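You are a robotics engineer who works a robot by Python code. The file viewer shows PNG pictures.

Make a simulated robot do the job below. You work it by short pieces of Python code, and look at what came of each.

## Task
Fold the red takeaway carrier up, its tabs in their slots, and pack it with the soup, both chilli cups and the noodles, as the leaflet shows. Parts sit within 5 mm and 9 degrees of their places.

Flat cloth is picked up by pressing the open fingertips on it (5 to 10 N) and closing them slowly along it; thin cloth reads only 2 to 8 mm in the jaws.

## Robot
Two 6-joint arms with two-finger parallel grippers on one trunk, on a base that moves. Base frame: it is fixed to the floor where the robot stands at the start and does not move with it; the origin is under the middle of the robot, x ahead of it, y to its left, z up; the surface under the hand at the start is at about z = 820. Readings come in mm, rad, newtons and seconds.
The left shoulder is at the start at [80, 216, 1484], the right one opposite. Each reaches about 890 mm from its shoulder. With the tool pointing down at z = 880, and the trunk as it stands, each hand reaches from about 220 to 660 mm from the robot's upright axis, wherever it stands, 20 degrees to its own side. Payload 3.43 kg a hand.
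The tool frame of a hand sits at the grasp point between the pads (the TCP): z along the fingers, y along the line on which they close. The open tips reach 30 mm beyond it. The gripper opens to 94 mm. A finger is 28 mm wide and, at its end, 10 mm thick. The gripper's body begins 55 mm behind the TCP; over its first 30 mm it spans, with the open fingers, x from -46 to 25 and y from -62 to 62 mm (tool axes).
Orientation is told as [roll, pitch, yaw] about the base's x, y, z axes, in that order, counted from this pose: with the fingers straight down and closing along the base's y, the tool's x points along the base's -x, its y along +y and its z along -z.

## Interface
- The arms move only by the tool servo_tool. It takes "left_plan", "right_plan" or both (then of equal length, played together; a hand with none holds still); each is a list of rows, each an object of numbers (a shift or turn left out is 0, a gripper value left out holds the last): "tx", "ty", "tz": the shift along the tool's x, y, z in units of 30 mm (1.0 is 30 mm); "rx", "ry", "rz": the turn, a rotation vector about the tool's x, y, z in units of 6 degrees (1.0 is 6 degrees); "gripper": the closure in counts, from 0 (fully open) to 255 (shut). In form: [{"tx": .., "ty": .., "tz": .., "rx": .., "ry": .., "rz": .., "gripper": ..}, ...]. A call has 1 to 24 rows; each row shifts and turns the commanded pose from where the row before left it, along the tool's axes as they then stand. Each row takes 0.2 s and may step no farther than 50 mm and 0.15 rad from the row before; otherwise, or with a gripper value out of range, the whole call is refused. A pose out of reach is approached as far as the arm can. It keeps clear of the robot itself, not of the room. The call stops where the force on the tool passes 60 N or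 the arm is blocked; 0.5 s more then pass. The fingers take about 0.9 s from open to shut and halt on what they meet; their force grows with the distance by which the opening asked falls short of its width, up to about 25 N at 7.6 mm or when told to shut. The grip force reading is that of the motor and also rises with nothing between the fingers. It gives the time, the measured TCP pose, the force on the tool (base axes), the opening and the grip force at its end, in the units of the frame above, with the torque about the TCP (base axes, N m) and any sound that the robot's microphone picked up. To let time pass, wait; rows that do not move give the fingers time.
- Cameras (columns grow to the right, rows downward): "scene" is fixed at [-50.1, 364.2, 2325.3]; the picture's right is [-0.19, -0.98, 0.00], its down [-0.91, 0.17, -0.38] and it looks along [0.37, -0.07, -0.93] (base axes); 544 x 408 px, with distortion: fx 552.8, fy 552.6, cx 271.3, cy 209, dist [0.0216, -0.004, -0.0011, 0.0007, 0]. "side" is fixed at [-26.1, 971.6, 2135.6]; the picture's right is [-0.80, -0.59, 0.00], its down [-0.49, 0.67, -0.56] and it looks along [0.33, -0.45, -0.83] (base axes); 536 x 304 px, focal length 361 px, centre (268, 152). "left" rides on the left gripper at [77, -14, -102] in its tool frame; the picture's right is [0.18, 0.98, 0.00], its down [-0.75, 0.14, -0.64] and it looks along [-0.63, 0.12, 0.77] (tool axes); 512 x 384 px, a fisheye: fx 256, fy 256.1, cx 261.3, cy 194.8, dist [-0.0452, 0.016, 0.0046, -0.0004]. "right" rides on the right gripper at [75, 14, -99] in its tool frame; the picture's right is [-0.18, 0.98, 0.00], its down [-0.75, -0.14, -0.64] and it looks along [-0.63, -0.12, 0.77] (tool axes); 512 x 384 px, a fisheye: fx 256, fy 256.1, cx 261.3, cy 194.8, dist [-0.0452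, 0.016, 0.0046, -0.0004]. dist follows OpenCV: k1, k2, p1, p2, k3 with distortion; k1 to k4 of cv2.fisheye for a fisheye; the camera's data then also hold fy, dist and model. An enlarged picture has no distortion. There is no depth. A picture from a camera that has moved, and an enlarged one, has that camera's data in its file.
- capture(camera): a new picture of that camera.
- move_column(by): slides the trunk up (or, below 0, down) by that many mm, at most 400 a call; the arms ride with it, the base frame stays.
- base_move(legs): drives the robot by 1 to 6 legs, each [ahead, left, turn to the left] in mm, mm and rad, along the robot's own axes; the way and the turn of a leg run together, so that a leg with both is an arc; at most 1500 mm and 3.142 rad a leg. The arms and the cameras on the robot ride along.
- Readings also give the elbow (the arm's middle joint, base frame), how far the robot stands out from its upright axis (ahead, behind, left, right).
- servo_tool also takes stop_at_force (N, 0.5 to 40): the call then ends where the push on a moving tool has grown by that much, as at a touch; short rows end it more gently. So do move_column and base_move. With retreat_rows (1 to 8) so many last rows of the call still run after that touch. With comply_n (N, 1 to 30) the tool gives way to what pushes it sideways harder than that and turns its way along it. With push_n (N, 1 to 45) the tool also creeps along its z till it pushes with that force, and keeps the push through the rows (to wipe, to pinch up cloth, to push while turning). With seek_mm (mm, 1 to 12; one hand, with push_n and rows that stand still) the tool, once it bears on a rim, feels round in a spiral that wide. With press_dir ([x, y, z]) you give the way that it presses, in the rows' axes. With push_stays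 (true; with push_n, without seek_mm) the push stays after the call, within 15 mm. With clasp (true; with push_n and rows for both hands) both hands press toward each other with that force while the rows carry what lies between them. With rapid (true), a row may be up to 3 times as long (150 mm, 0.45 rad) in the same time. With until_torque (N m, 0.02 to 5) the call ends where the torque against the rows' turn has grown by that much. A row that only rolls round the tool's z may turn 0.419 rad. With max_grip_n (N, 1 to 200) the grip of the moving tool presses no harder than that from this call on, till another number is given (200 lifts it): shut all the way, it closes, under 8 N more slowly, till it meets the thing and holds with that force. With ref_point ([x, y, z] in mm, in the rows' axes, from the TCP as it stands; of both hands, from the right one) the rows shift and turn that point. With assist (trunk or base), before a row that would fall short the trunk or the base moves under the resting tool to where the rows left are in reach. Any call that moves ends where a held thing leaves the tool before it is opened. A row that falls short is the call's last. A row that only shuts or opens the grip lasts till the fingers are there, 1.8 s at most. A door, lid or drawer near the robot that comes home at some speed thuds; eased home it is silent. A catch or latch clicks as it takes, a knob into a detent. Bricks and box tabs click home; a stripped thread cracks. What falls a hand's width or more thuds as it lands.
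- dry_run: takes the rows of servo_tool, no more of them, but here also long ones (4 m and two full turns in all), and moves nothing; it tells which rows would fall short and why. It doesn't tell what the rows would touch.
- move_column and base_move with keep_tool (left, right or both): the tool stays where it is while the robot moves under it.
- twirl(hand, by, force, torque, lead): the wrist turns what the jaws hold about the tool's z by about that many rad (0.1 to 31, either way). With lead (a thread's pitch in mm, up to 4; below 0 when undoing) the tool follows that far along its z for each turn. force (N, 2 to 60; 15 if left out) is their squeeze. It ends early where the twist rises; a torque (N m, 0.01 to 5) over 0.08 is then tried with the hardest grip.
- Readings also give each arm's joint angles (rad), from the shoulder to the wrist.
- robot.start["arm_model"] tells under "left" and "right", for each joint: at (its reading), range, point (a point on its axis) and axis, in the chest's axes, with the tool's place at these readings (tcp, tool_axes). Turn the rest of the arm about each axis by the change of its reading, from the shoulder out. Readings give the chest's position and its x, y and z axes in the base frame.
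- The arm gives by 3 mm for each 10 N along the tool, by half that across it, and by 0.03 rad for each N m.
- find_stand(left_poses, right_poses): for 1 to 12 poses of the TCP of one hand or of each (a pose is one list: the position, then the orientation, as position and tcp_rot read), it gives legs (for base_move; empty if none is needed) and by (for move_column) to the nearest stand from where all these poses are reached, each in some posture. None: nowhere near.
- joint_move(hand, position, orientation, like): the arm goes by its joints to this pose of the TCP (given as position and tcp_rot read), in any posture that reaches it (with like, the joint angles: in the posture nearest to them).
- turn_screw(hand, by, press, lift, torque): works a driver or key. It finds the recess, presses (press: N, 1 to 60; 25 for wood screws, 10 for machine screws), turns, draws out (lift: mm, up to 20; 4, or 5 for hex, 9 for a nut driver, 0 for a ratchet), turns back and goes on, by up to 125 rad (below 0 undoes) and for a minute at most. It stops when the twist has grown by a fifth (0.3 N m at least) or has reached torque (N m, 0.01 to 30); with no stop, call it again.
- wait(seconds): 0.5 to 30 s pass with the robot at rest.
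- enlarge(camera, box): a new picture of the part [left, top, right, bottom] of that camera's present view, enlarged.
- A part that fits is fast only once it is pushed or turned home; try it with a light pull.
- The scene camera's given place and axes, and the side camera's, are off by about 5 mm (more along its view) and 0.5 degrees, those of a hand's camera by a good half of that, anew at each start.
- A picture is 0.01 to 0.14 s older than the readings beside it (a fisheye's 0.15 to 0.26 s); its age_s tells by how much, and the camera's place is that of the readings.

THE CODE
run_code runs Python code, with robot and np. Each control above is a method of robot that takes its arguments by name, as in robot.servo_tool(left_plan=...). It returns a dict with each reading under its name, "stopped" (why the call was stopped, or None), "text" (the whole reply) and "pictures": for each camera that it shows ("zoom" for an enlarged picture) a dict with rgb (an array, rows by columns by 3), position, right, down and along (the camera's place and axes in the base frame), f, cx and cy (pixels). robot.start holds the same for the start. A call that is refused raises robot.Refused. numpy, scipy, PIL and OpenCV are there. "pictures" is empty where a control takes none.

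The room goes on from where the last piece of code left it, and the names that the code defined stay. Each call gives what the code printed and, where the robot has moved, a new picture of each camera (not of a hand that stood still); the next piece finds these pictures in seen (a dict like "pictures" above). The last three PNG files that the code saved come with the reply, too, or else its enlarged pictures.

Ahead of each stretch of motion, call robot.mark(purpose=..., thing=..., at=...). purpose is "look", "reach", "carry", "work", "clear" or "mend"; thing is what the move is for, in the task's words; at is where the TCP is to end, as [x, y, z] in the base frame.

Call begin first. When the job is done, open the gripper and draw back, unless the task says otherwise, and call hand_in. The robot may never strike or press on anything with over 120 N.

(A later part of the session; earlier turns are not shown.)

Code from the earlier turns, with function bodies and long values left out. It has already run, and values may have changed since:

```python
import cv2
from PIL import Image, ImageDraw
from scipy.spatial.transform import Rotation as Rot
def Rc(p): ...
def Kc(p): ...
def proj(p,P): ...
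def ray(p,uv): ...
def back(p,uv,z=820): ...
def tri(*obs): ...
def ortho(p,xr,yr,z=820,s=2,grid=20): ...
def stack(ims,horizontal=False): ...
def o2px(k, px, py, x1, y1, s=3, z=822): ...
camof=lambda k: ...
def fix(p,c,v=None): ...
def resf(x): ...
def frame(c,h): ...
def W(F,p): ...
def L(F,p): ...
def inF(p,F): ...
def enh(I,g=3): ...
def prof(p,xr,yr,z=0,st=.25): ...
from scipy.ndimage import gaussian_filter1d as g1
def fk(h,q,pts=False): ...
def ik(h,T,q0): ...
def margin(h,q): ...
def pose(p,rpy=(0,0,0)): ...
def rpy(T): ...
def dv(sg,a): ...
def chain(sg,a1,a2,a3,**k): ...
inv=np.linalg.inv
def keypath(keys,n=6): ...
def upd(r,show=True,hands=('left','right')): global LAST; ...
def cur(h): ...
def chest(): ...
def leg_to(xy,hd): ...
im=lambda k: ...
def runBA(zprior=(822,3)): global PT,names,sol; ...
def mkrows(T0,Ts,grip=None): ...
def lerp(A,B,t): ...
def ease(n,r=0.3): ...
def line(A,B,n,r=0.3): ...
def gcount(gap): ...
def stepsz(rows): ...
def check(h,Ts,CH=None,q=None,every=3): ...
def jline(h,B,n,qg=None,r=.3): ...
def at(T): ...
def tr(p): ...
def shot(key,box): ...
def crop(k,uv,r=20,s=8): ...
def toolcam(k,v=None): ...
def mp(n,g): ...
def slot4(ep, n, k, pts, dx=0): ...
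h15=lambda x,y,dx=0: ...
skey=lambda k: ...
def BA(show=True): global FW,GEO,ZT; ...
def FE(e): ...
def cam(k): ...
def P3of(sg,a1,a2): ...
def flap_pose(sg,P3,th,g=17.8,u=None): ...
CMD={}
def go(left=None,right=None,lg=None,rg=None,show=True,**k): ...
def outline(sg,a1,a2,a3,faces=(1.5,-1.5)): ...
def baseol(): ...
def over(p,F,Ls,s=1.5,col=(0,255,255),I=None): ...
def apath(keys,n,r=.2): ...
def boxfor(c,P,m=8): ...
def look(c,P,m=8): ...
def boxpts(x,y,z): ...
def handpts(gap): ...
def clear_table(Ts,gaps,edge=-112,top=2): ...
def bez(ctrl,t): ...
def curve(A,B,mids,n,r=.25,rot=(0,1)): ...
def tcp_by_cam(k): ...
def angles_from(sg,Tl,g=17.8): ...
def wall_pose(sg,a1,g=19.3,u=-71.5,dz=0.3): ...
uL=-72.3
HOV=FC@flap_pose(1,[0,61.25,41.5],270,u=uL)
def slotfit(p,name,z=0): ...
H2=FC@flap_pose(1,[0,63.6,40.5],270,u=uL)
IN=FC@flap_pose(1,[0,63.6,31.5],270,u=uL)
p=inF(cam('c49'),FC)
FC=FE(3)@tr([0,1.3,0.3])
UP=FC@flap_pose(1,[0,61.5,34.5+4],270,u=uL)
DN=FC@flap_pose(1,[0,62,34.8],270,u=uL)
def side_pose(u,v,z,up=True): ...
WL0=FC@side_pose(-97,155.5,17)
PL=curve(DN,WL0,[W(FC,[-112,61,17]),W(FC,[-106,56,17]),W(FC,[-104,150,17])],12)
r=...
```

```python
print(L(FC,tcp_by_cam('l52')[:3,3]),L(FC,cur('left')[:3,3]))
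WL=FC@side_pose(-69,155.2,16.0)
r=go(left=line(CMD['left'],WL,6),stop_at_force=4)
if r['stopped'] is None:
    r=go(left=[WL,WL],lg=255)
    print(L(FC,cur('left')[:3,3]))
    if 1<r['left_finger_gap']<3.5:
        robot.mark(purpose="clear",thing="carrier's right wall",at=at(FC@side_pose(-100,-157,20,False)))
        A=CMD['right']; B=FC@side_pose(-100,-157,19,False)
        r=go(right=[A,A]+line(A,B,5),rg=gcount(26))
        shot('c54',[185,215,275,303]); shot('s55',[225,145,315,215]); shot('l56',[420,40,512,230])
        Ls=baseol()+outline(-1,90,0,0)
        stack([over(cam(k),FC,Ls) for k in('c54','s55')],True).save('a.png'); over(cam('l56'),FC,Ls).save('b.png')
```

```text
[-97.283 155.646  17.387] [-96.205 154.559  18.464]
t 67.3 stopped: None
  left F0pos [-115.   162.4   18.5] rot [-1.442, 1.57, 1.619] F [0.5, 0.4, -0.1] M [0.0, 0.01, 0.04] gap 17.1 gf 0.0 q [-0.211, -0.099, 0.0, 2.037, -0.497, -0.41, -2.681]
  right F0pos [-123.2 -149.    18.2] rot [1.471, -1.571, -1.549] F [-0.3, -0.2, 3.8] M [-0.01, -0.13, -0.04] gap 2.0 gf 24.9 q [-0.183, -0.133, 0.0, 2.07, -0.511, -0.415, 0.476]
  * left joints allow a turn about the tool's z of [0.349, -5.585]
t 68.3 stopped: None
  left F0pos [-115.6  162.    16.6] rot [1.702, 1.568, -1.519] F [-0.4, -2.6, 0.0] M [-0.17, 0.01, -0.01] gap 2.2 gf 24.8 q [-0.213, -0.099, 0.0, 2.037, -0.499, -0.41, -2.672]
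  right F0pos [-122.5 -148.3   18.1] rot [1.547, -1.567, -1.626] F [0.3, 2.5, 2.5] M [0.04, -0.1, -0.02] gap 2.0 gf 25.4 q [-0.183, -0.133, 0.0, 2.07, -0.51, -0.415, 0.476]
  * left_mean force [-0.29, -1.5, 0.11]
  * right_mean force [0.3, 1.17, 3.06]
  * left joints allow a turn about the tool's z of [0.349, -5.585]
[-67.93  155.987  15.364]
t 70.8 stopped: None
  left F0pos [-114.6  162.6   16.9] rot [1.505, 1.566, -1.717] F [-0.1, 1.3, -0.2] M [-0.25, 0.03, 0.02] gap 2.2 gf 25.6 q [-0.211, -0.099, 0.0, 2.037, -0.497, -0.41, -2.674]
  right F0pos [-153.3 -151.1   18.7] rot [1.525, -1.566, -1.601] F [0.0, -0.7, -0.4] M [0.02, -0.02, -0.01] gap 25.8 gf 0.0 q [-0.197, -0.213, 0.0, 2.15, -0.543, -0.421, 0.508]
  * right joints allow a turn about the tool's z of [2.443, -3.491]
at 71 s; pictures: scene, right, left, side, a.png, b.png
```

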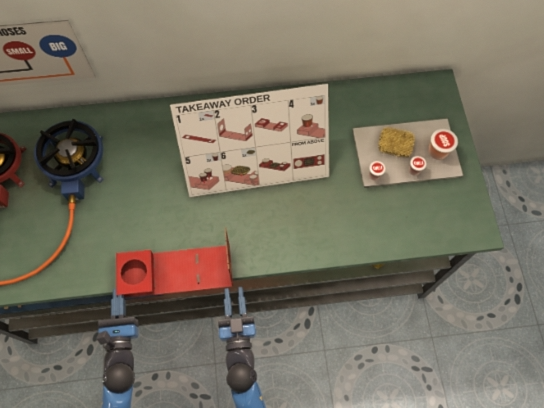

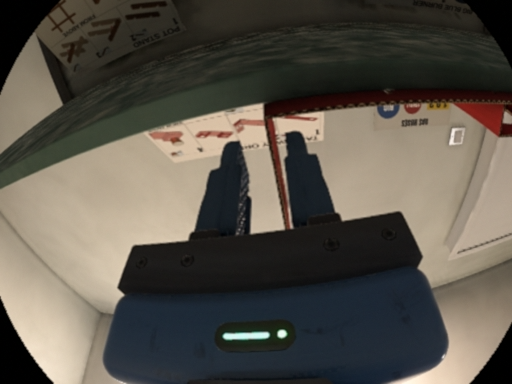

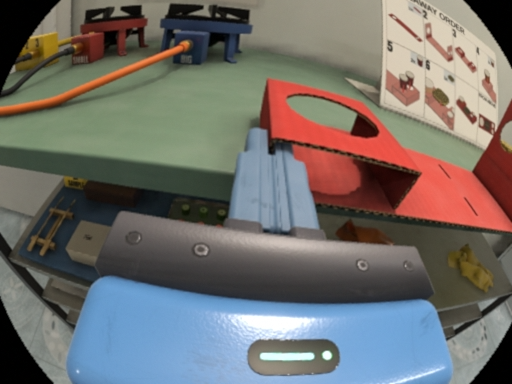

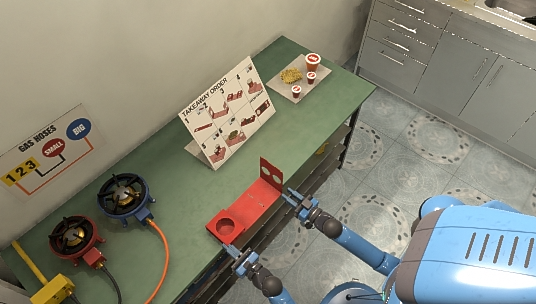

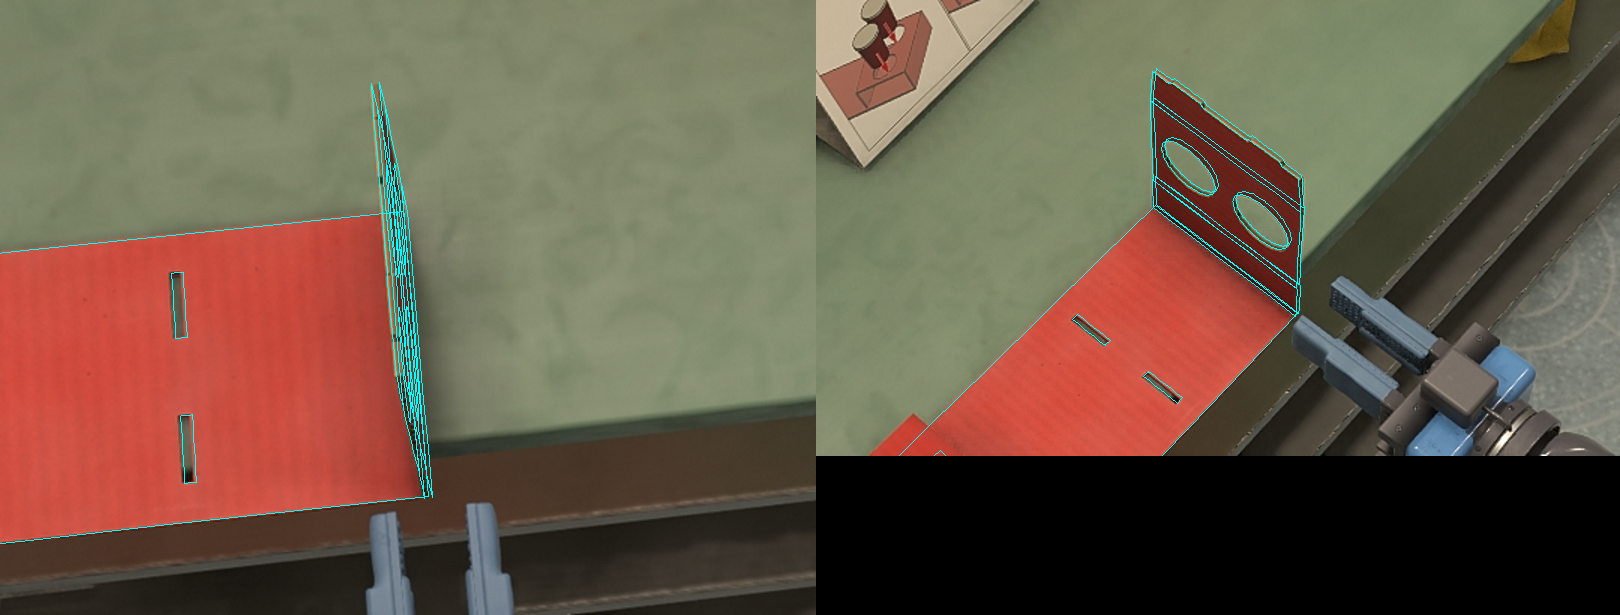

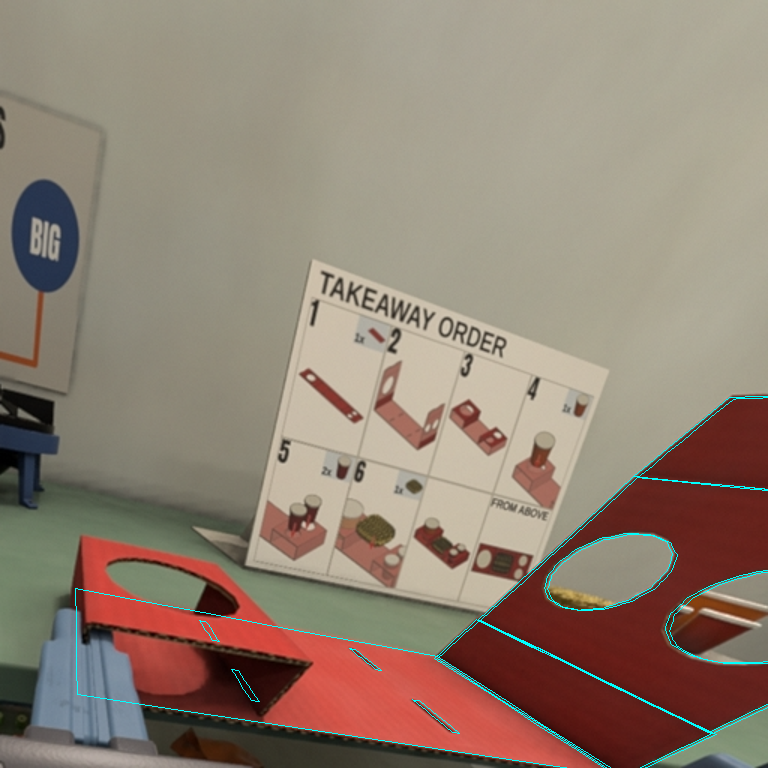

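```python
print(L(FC,cur('right')[:3,3]),L(FC,CMD['right'][:3,3]))
uR=-69.5
B=FC@chain(-1,90,0,0,u=uR); A=CMD['right']
PR=curve(A,B,[W(FC,[-103,-156,120]),W(FC,[-113,-154.6,146])],11); check('right',PR,every=0)
robot.mark(purpose="reach",thing="carrier's chilli-side flap",at=at(B))
r=go(right=PR,rg=gcount(17))
print(L(FC,cur('right')[:3,3]),L(FC,B[:3,3]))
if r['stopped'] is None and np.linalg.norm(r['right_ft_force'])<2.5 and abs(L(FC,cur('right')[:3,3])[2]-145.75)<1.8:
    r=go(right=[B,B],rg=255); print(L(FC,cur('right')[:3,3]))
shot('r57',[180,0,380,180]); shot('s58',[240,140,320,200]); print(L(FC,tcp_by_cam('r57')[:3,3]))
stack([over(cam(k),FC,baseol()+outline(-1,90,0,0)) for k in('r57','s58')],True).save('a.png')
```

```text
[-102.09  -157.469   17.464] [-100. -157.   19.]
   10 [-121. -149.  147.] [-0.18  0.05  0.    2.33 -0.27 -0.83  0.19] 0.0
  max dq 0.06 margin 0.17
t 73.3 stopped: None
  left F0pos [-114.7  162.6   16.9] rot [1.505, 1.566, -1.717] F [0.6, 0.0, 0.8] M [-0.18, -0.02, -0.01] gap 2.2 gf 24.9 q [-0.211, -0.099, 0.0, 2.037, -0.499, -0.41, -2.674]
  right F0pos [-119.7 -148.3  145. ] rot [1.415, -1.567, -1.49] F [0.5, 0.7, 0.1] M [0.0, 0.04, 0.0] gap 16.9 gf 0.1 q [-0.183, 0.051, 0.0, 2.327, -0.271, -0.826, 0.19]
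  * right joints allow a turn about the tool's z of [2.793, -3.142]
[ -68.533 -154.321  143.764] [ -69.5  -154.6   145.75]
[ -68.721 -154.315  143.275]
at 73 s; pictures: scene, right, side, a.png
```

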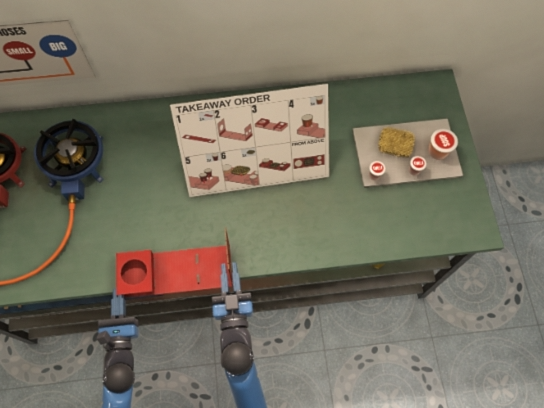

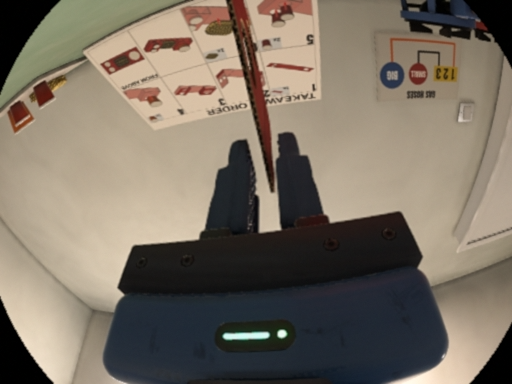

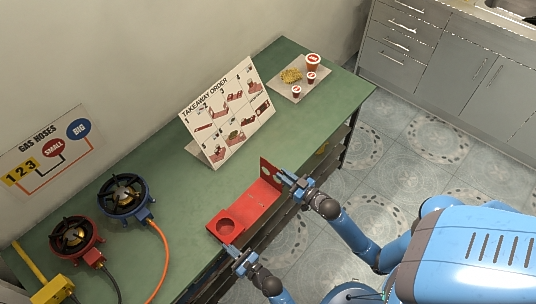

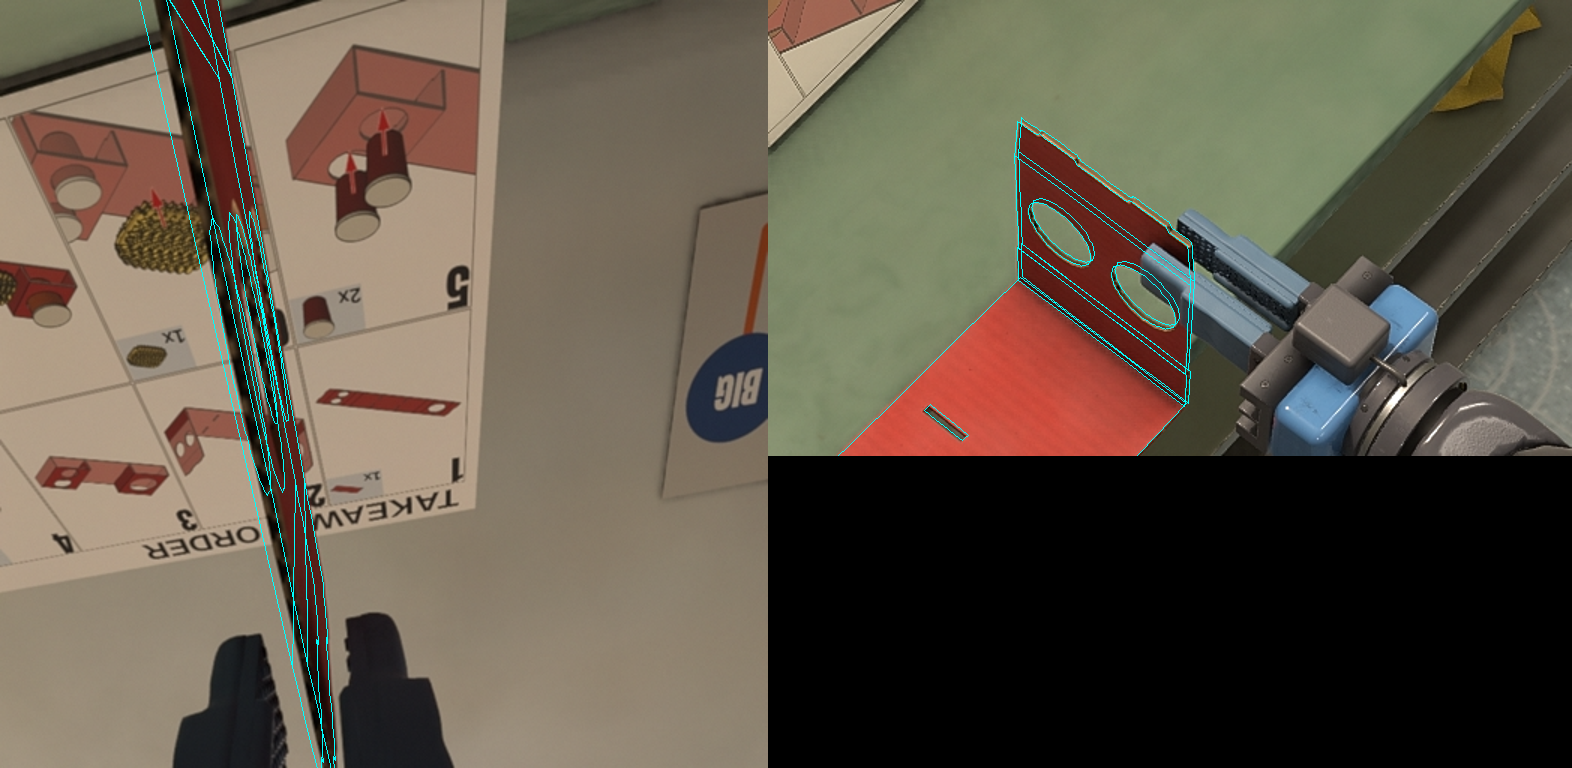

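```python
shot('r59',[225,125,315,215]); p=toolcam('r59')
I=im('r59').resize((1024,1024),Image.BICUBIC); d=ImageDraw.Draw(I)
for g in(14,16,18,20):
    uv=(proj(p,[[-(34.6-g),-3,13],[-(34.6-g),3,13]])+.5)*2-.5; d.line([tuple(uv[0]),tuple(uv[1])],fill=(0,255,255)); d.text(tuple(uv[1]),str(g),fill=(255,255,0))
I.save('a.png')
```

```text
at 73 s; pictures: a.png
```

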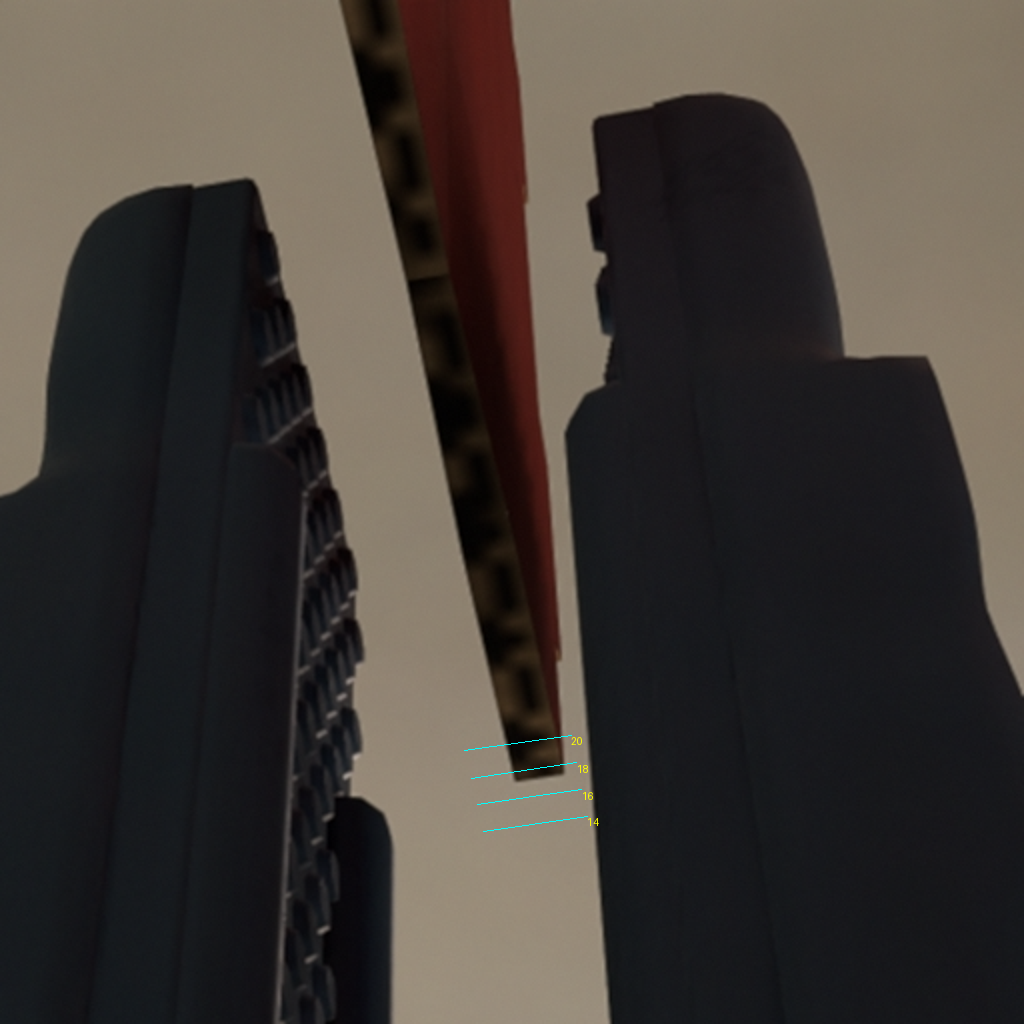

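```python
CMD['right']=tr([0,0,-1.2])@B
r=go(right=[B,B],rg=255)
HOV=FC@flap_pose(-1,[0,-61.25,41],270,u=uR)
ah=angles_from(-1,inv(FC)@HOV)
PR=[FC@chain(-1,*a,u=uR) for a in apath([(90,0,0),(89,28,22),(91,58,60),tuple(ah)],30,r=.15)]; PR[-1]=HOV
# 24 rows at most: equal turn per row
th=np.array([90]+[angles_from(-1,inv(FC)@T).sum() for T in PR]); allT=[B]+PR; P24=[]
for e in ease(24,.11):
    t=np.interp(90+180*e,th,np.arange(len(th))); i=min(int(t),len(th)-2); P24.append(lerp(allT[i],allT[i+1],t-i))
rows=mkrows(B,P24); print(stepsz(rows)); check('right',P24,every=6)
txt=robot.dry_run(right_plan=rows)['text']; print(txt)
if txt.startswith('every') and 1<r['right_finger_gap']<3.5:
    robot.mark(purpose="work",thing="carrier's chilli-side top and tabs",at=at(HOV))
    r=go(right=P24,stop_at_force=15)
    print(L(FC,cur('right')[:3,3]),L(FC,HOV[:3,3]))
    shot('c60',[145,235,235,303]); shot('l61',[380,100,512,240]); shot('r62',[170,40,430,240]); shot('s63',[215,165,305,233])
    Ls=baseol()+outline(-1,*ah)
    stack([over(cam(k),FC,Ls) for k in('c60','s63')],True).save('a.png'); stack([over(cam(k),FC,Ls) for k in('l61','r62')],True).save('b.png')
    stack([over(cam(k),FC,[]) for k in('s63','l61')],True).save('c.png')
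```

```text
t 74.1 stopped: None
  left F0pos [-114.8  162.7   17. ] rot [1.47, 1.568, -1.749] F [0.9, -0.6, 0.6] M [-0.19, 0.03, 0.02] gap 2.2 gf 25.3 q [-0.211, -0.099, 0.0, 2.037, -0.499, -0.412, -2.674]
  right F0pos [-121.5 -149.   148.1] rot [1.518, -1.568, -1.597] F [-2.0, -0.4, 2.0] M [0.02, 0.04, -0.02] gap 2.0 gf 25.3 q [-0.182, 0.052, 0.0, 2.332, -0.267, -0.831, 0.187]
  * right joints allow a turn about the tool's z of [2.793, -3.142]
(np.float64(10.168082974189383), np.float64(0.14674065125652566))
   0 [-121. -147.  147.] [-0.19  0.05  0.    2.33 -0.28 -0.83  0.17] 0.0001
   6 [-120.  -94.  131.] [-0.35  0.06  0.    2.26 -0.52 -0.82 -0.46] 0.0
   12 [-120.  -59.   93.] [-0.45  0.03  0.    2.15 -0.72 -0.75 -1.14] 0.0
   18 [-120.  -50.   49.] [-0.48 -0.01  0.    2.04 -0.88 -0.66 -1.84] 0.0
   23 [-120.  -55.   24.] [-0.46 -0.04  0.    1.99 -0.94 -0.61 -2.29] 0.0
  max dq 0.12 margin 0.24
every row is in reach
t 82.1 stopped: None
  left F0pos [-115.5  161.5   17.6] rot [0.624, 1.566, -2.601] F [-1.5, -2.8, 1.1] M [-0.15, 0.2, -0.06] gap 2.2 gf 25.2 q [-0.211, -0.099, 0.0, 2.039, -0.485, -0.415, -2.688]
  right F0pos [-120.6  -55.    24.7] rot [-1.926, 1.565, 1.139] F [0.7, 2.1, 0.5] M [-0.02, -0.16, -0.16] gap 2.0 gf 24.2 q [-0.461, -0.037, 0.0, 1.995, -0.941, -0.602, -2.292]
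  * right joints allow a turn about the tool's z of [5.236, -0.698]
[-70.47  -61.085  23.464] [-69.5  -61.25  23.2 ]
at 82 s; pictures: scene, right, left, side, a.png, b.png, c.png
```

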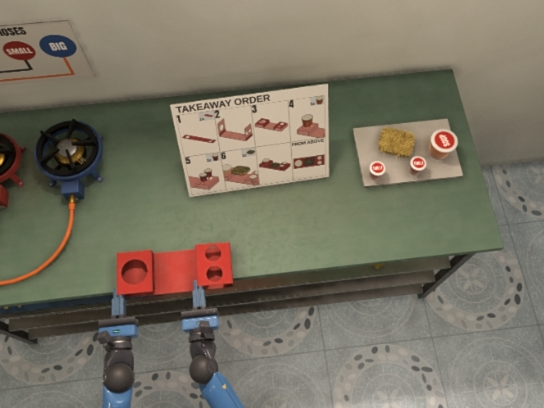

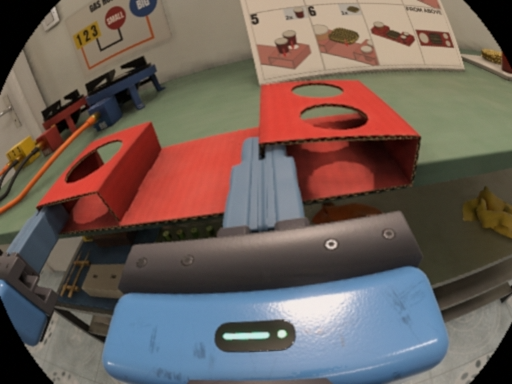

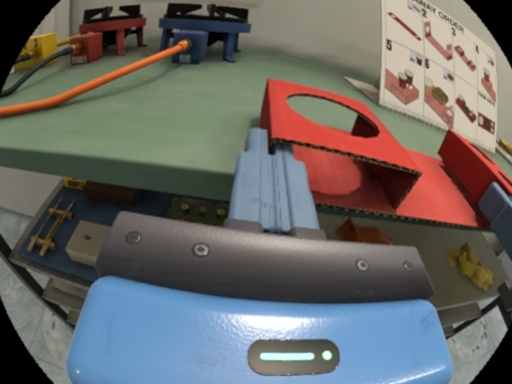

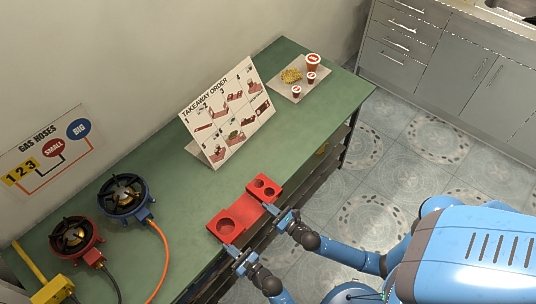

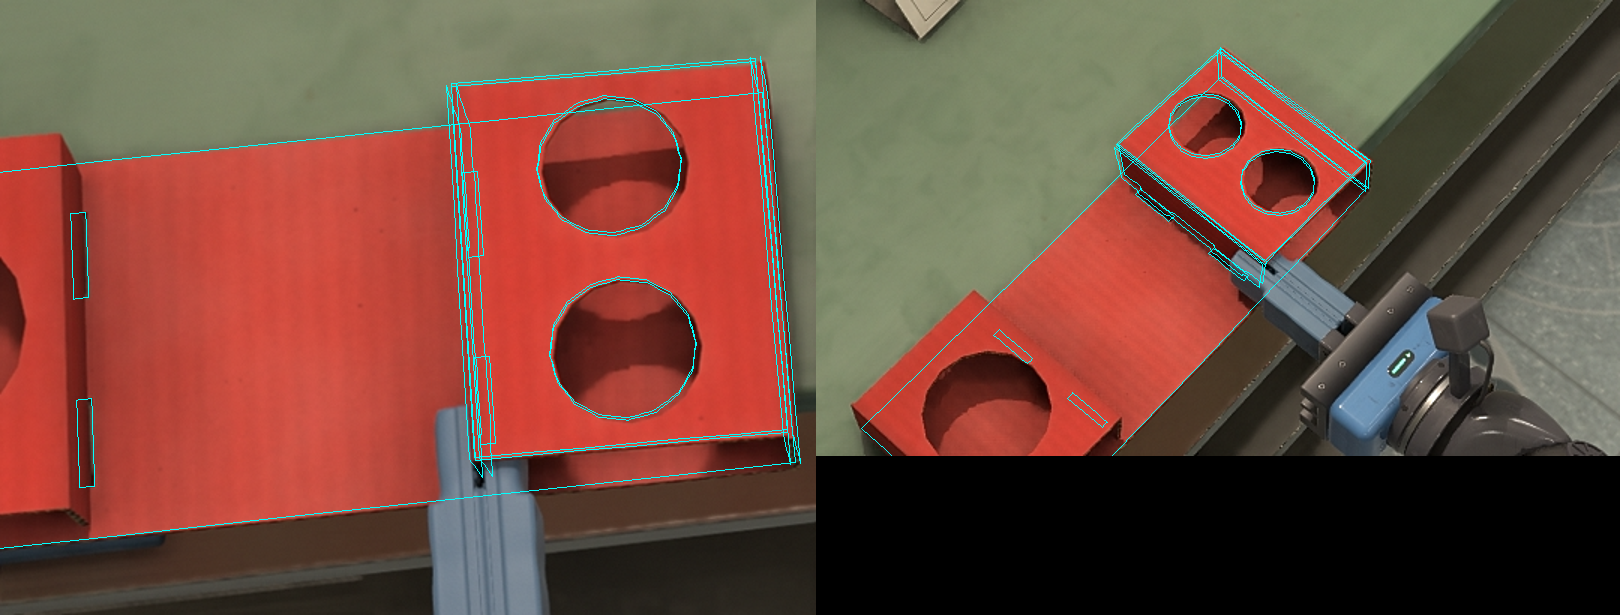

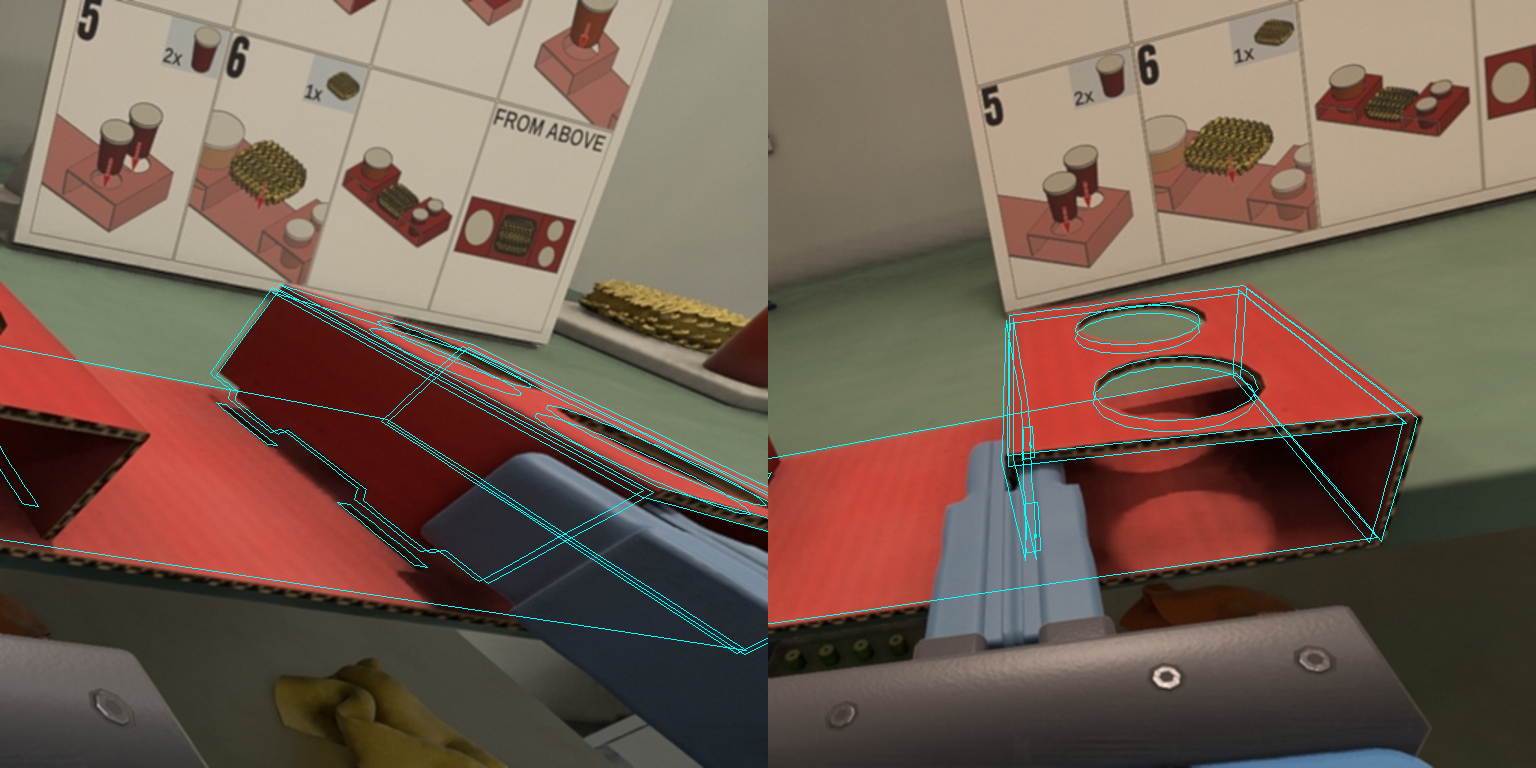

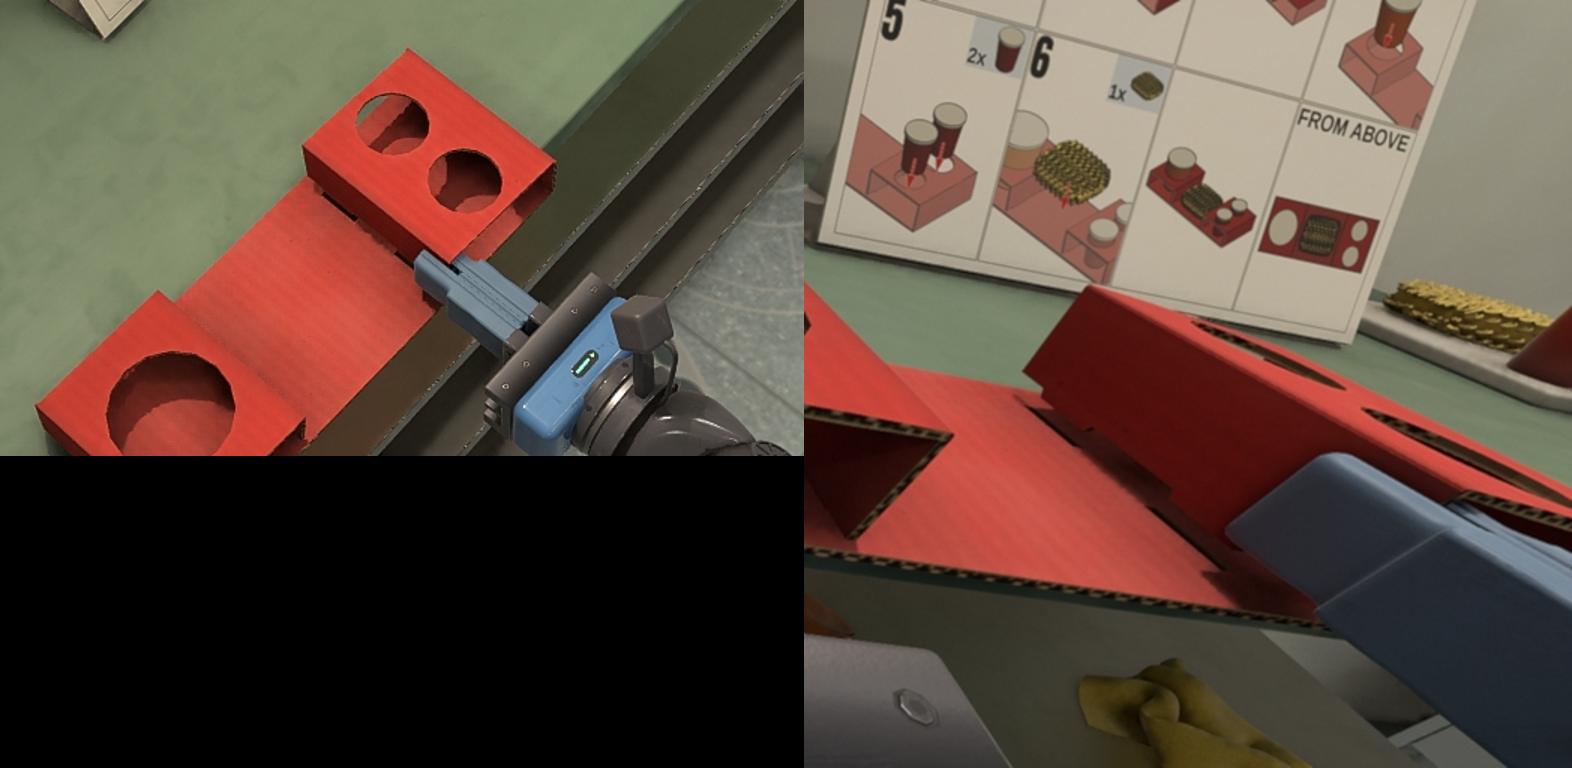

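```python
def speck(k,F,c,z=0):
    a=np.array(ortho(inF(cam(k),F),(c[0]-4,c[0]+4),(c[1]-4,c[1]+4),z=z,s=10,grid=0))[:,:,0].astype(float); a=cv2.GaussianBlur(a,(0,0),4)-cv2.GaussianBlur(a,(0,0),14)
    i,j=np.unravel_index(a.argmin(),a.shape); return round(c[0]+4-i/10,1),round(c[1]+4-j/10,1)
for k in('c48','c53','c54','c60'): print(k,speck(k,FC,(36.5,-24)),speck(k,FC,(5.5,-24)),slotfit(inF(cam(k),FC),'slotRF') if k!='c60' else '')
p=inF(cam('c60'),FC)
for xr in((25,45),(-25,-5)):
    ys,a=prof(p,xr,(-66,-54),z=42.5,st=.1); d=np.abs(np.gradient(g1(a[:,0],3))); print('top edge',ys[d.argmax()])
p=inF(cam('s63'),FC)
for z in(0,3.5,42.5):
    ys,a=prof(p,(24,36),(-66,-55),z=z,st=.5); print(z,dict(zip(ys.tolist(),a[:,0].round().astype(int).tolist())))
print(np.degrees(Rot.from_matrix(HOV[:3,:3].T@cur('right')[:3,:3]).as_rotvec()))
```

```text
c48 (np.float64(36.7), np.float64(-24.2)) (np.float64(5.5), np.float64(-24.3)) (np.float64(-63.45), np.float64(-58.65), np.float64(0.2))
c53 (np.float64(36.8), np.float64(-24.8)) (np.float64(5.6), np.float64(-24.8)) (np.float64(-63.95), np.float64(-59.15), np.float64(-0.3))
c54 (np.float64(36.8), np.float64(-23.1)) (np.float64(5.6), np.float64(-23.1)) (np.float64(-62.25), np.float64(-57.45), np.float64(1.4))
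c60 (np.float64(35.6), np.float64(-24.8)) (np.float64(4.5), np.float64(-24.5)) 
top edge -61.90000000000023
top edge -61.40000000000026
0 {-66.0: 83, -65.5: 82, -65.0: 81, -64.5: 81, -64.0: 81, -63.5: 80, -63.0: 75, -62.5: 63, -62.0: 44, -61.5: 29, -61.0: 24, -60.5: 28, -60.0: 48, -59.5: 88, -59.0: 130, -58.5: 149, -58.0: 154, -57.5: 157, -57.0: 160, -56.5: 162, -56.0: 164, -55.5: 167}
3.5 {-66.0: 83, -65.5: 83, -65.0: 83, -64.5: 82, -64.0: 81, -63.5: 81, -63.0: 81, -62.5: 80, -62.0: 78, -61.5: 69, -61.0: 53, -60.5: 35, -60.0: 25, -59.5: 24, -59.0: 37, -58.5: 69, -58.0: 114, -57.5: 144, -57.0: 153, -56.5: 156, -56.0: 158, -55.5: 161}
42.5 {-66.0: 204, -65.5: 202, -65.0: 200, -64.5: 198, -64.0: 196, -63.5: 194, -63.0: 191, -62.5: 184, -62.0: 170, -61.5: 141, -61.0: 110, -60.5: 92, -60.0: 88, -59.5: 88, -59.0: 88, -58.5: 88, -58.0: 87, -57.5: 87, -57.0: 87, -56.5: 87, -56.0: 86, -55.5: 85}
[0.121 0.115 0.311]
at 82 s; pictures: none, as the robot has not moved
```

```python
H2=FC@flap_pose(-1,[0,-60.0,40],270,u=uR); IN=FC@flap_pose(-1,[0,-60.0,31.3],270,u=uR)
robot.mark(purpose="work",thing="carrier's chilli-side tabs into slots",at=at(IN))
r=go(right=line(HOV,H2,2)+line(H2,IN,8,.01),stop_at_force=14)
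print(L(FC,cur('right')[:3,3]),L(FC,IN[:3,3]))
shot('l64',[410,130,512,235]); shot('r65',[170,40,430,240])
stack([over(cam(k),FC,[]) for k in('l64','r65')],True).save('a.png')
```

```text
t 84.6 stopped: None
  left F0pos [-116.   162.    17.7] rot [2.502, 1.57, -0.725] F [-1.2, -0.7, 0.1] M [-0.12, -0.07, -0.09] gap 2.2 gf 25.3 q [-0.211, -0.099, 0.0, 2.035, -0.494, -0.407, -2.681]
  right F0pos [-120.9  -54.1   17.5] rot [2.21, 1.558, -1.005] F [1.0, -0.6, 6.1] M [-0.36, -0.04, -0.21] gap 2.0 gf 24.5 q [-0.463, -0.042, 0.0, 1.97, -0.984, -0.583, -2.257]
  * right joints allow a turn about the tool's z of [5.236, -0.698]
  * heard click, click
[-70.74  -60.203  16.264] [-69.5 -60.   13.5]
at 85 s; pictures: scene, right, left, side, a.png
```

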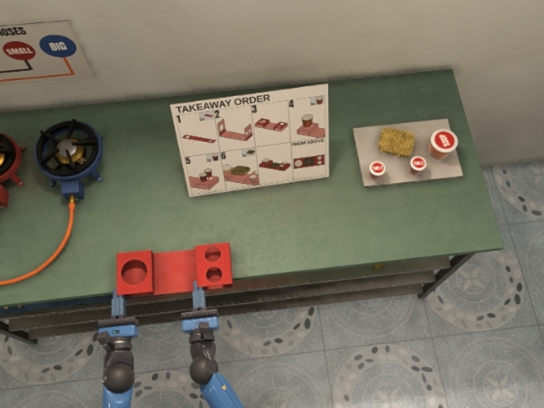

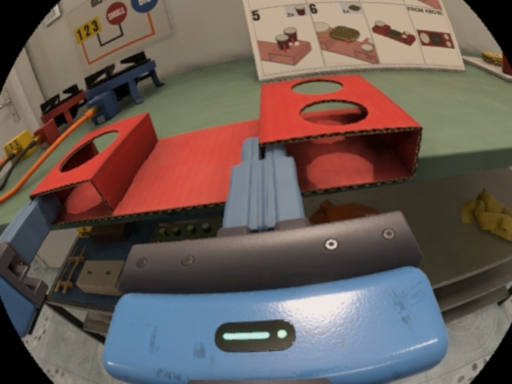

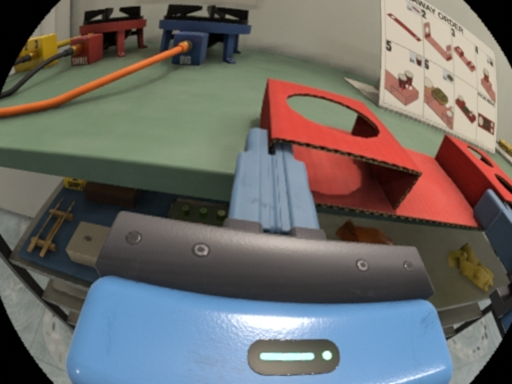

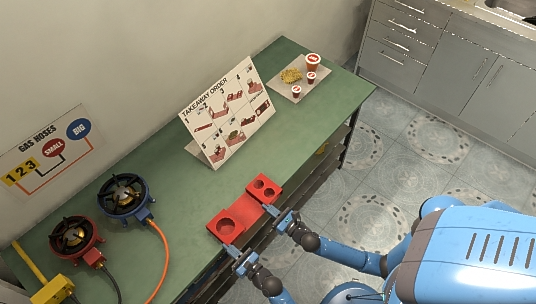

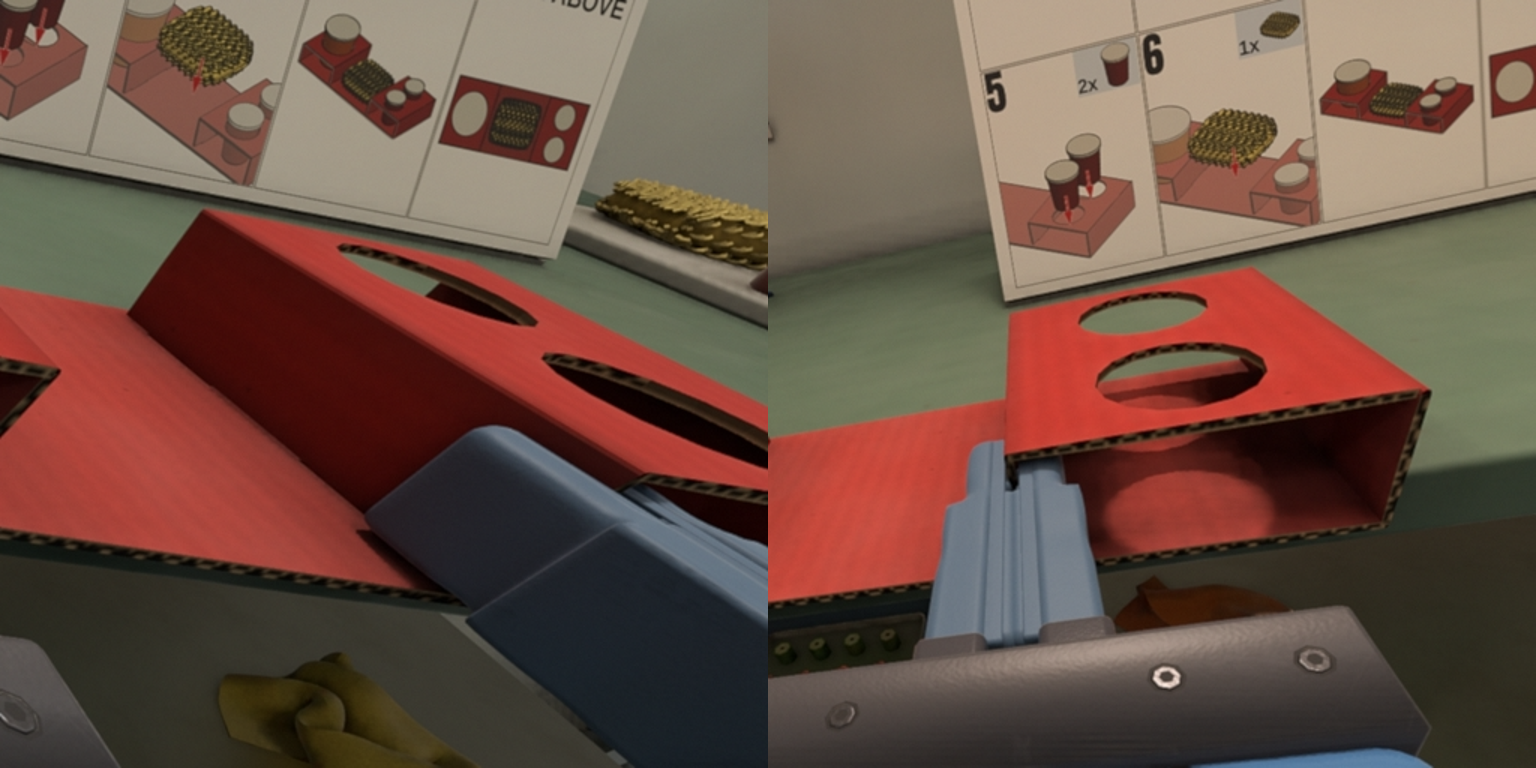

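```python
RN=FC@flap_pose(-1,[0,-60.3,34.8],270,u=uR); LN=CMD['left']
RU=tr([0,0,4.5])@RN; LU=tr([0,0,3.5])@LN
robot.mark(purpose="work",thing="carrier's chilli-side tabs, light pull",at=at(RU))
r=go(left=[LN]+line(LN,LU,3)+[LU],right=line(CMD['right'],RU,4)+[RU])
shot('l66',[410,130,512,235]); shot('r67',[170,40,430,240])
stack([over(cam(k),FC,[]) for k in('l66','r67')],True).save('a.png')
```

```text
t 85.8 stopped: None
  left F0pos [-116.3  162.5   20.7] rot [0.977, 1.567, -2.247] F [-0.1, 1.2, 1.0] M [-0.23, 0.1, 0.01] gap 2.2 gf 25.1 q [-0.213, -0.099, 0.0, 2.051, -0.489, -0.428, -2.686]
  right F0pos [-120.   -54.2   24.7] rot [-2.841, 1.569, 0.228] F [0.6, -1.7, -0.4] M [0.03, -0.06, -0.11] gap 2.0 gf 24.5 q [-0.463, -0.038, 0.0, 1.993, -0.942, -0.6, -2.293]
  * left joints allow a turn about the tool's z of [0.349, -5.585]
  * right joints allow a turn about the tool's z of [5.236, -0.698]
at 86 s; pictures: scene, right, left, side, a.png
```

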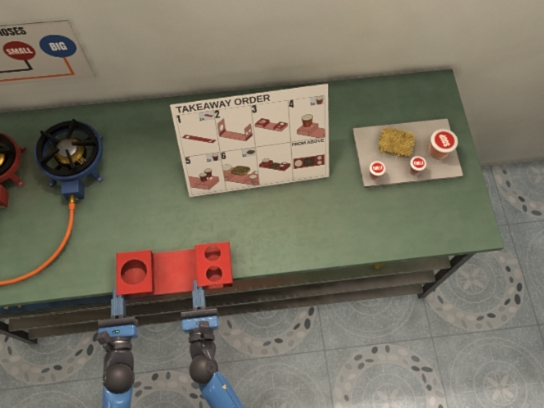

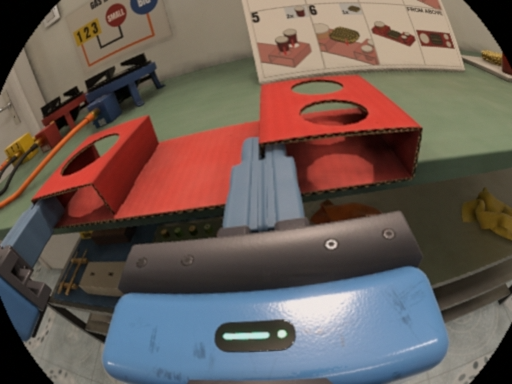

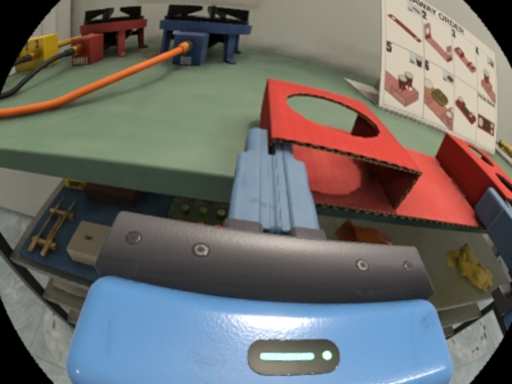

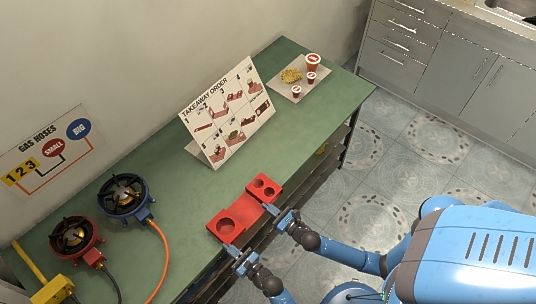

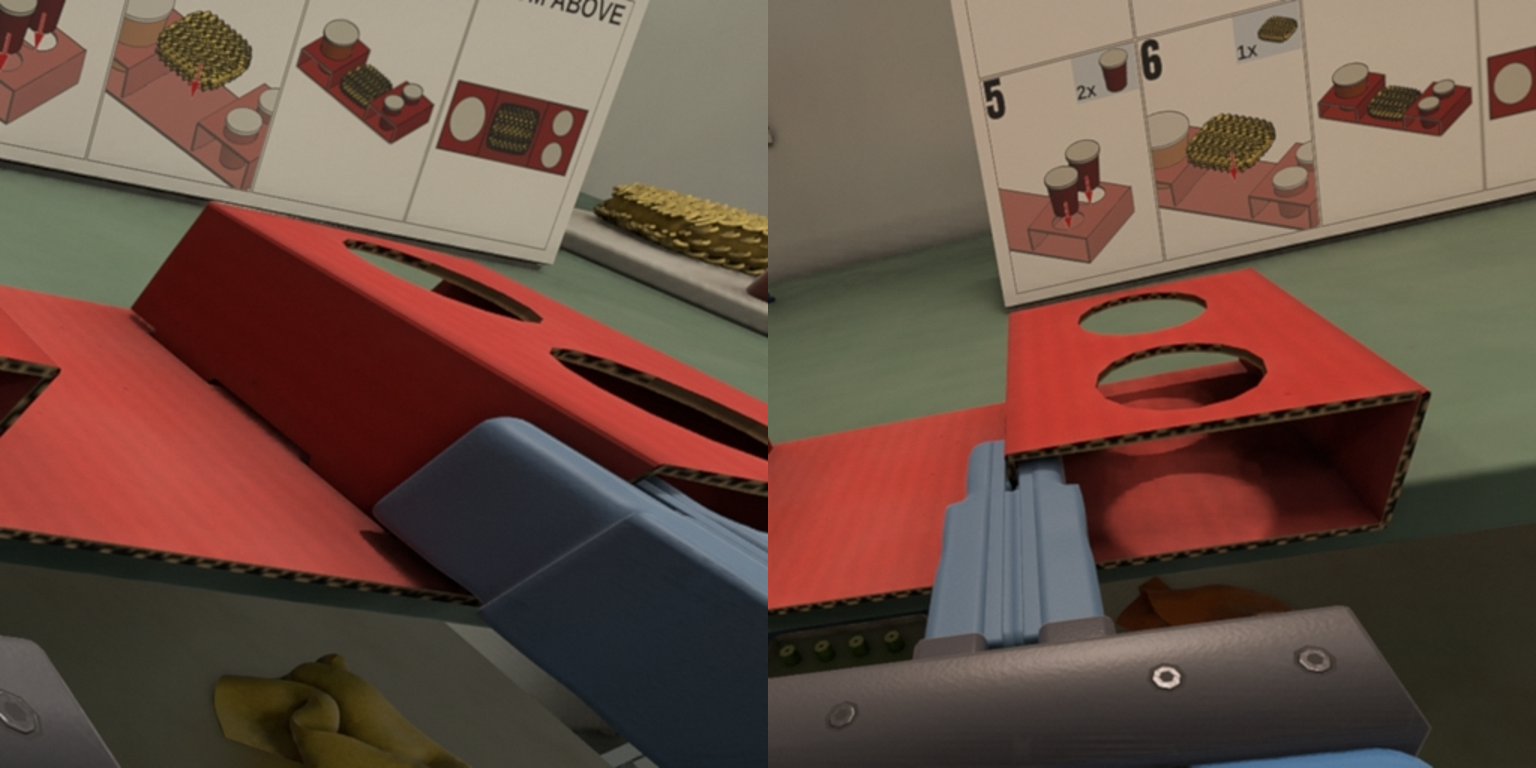

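```python
FN=FE(0)@tr([0,0,.3]); G=FN@inv(FC@tr([-1.2,-.3,0]))
LD=G@LN; RD_=tr([0,0,-1.5])@G@RN
n=9; PL=line(LU,G@LU,n)+line(G@LU,LD,3); PR=line(RU,G@RU,n)+line(G@RU,RD_,3)
check('left',PL,every=0); check('right',PR,every=0)
robot.mark(purpose="carry",thing="red takeaway carrier",at=at(RD_))
r=go(left=PL,right=PR)
FC=FN
shot('l68',[410,130,512,235]); shot('r69',[170,40,430,240])
stack([over(cam(k),FC,[]) for k in('l68','r69')],True).save('a.png')
```

```text
11 [-68. 153.  17.] [-0.22  0.03  0.    1.89 -0.55 -0.41 -2.63] 0.0
  max dq 0.02 margin 0.33
   11 [-68. -63.  17.] [-0.38  0.07  0.    1.84 -0.87 -0.51 -2.34] 0.0
  max dq 0.02 margin 0.58
t 88.7 stopped: None
  left F0pos [-66.8 153.2  17.7] rot [1.979, 1.569, -1.234] F [-0.6, 1.6, -0.2] M [-0.08, 0.1, -0.01] gap 2.0 gf 24.7 q [-0.213, 0.033, 0.0, 1.89, -0.539, -0.405, -2.635]
  right F0pos [-68.9 -62.8  18.6] rot [-2.918, 1.566, 0.155] F [0.8, -1.9, 2.6] M [-0.05, -0.15, -0.14] gap 2.0 gf 25.5 q [-0.377, 0.073, 0.0, 1.847, -0.874, -0.51, -2.335]
  * left joints allow a turn about the tool's z of [0.349, -5.585]
  * right joints allow a turn about the tool's z of [5.236, -0.524]
at 89 s; pictures: scene, right, left, side, a.png
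```

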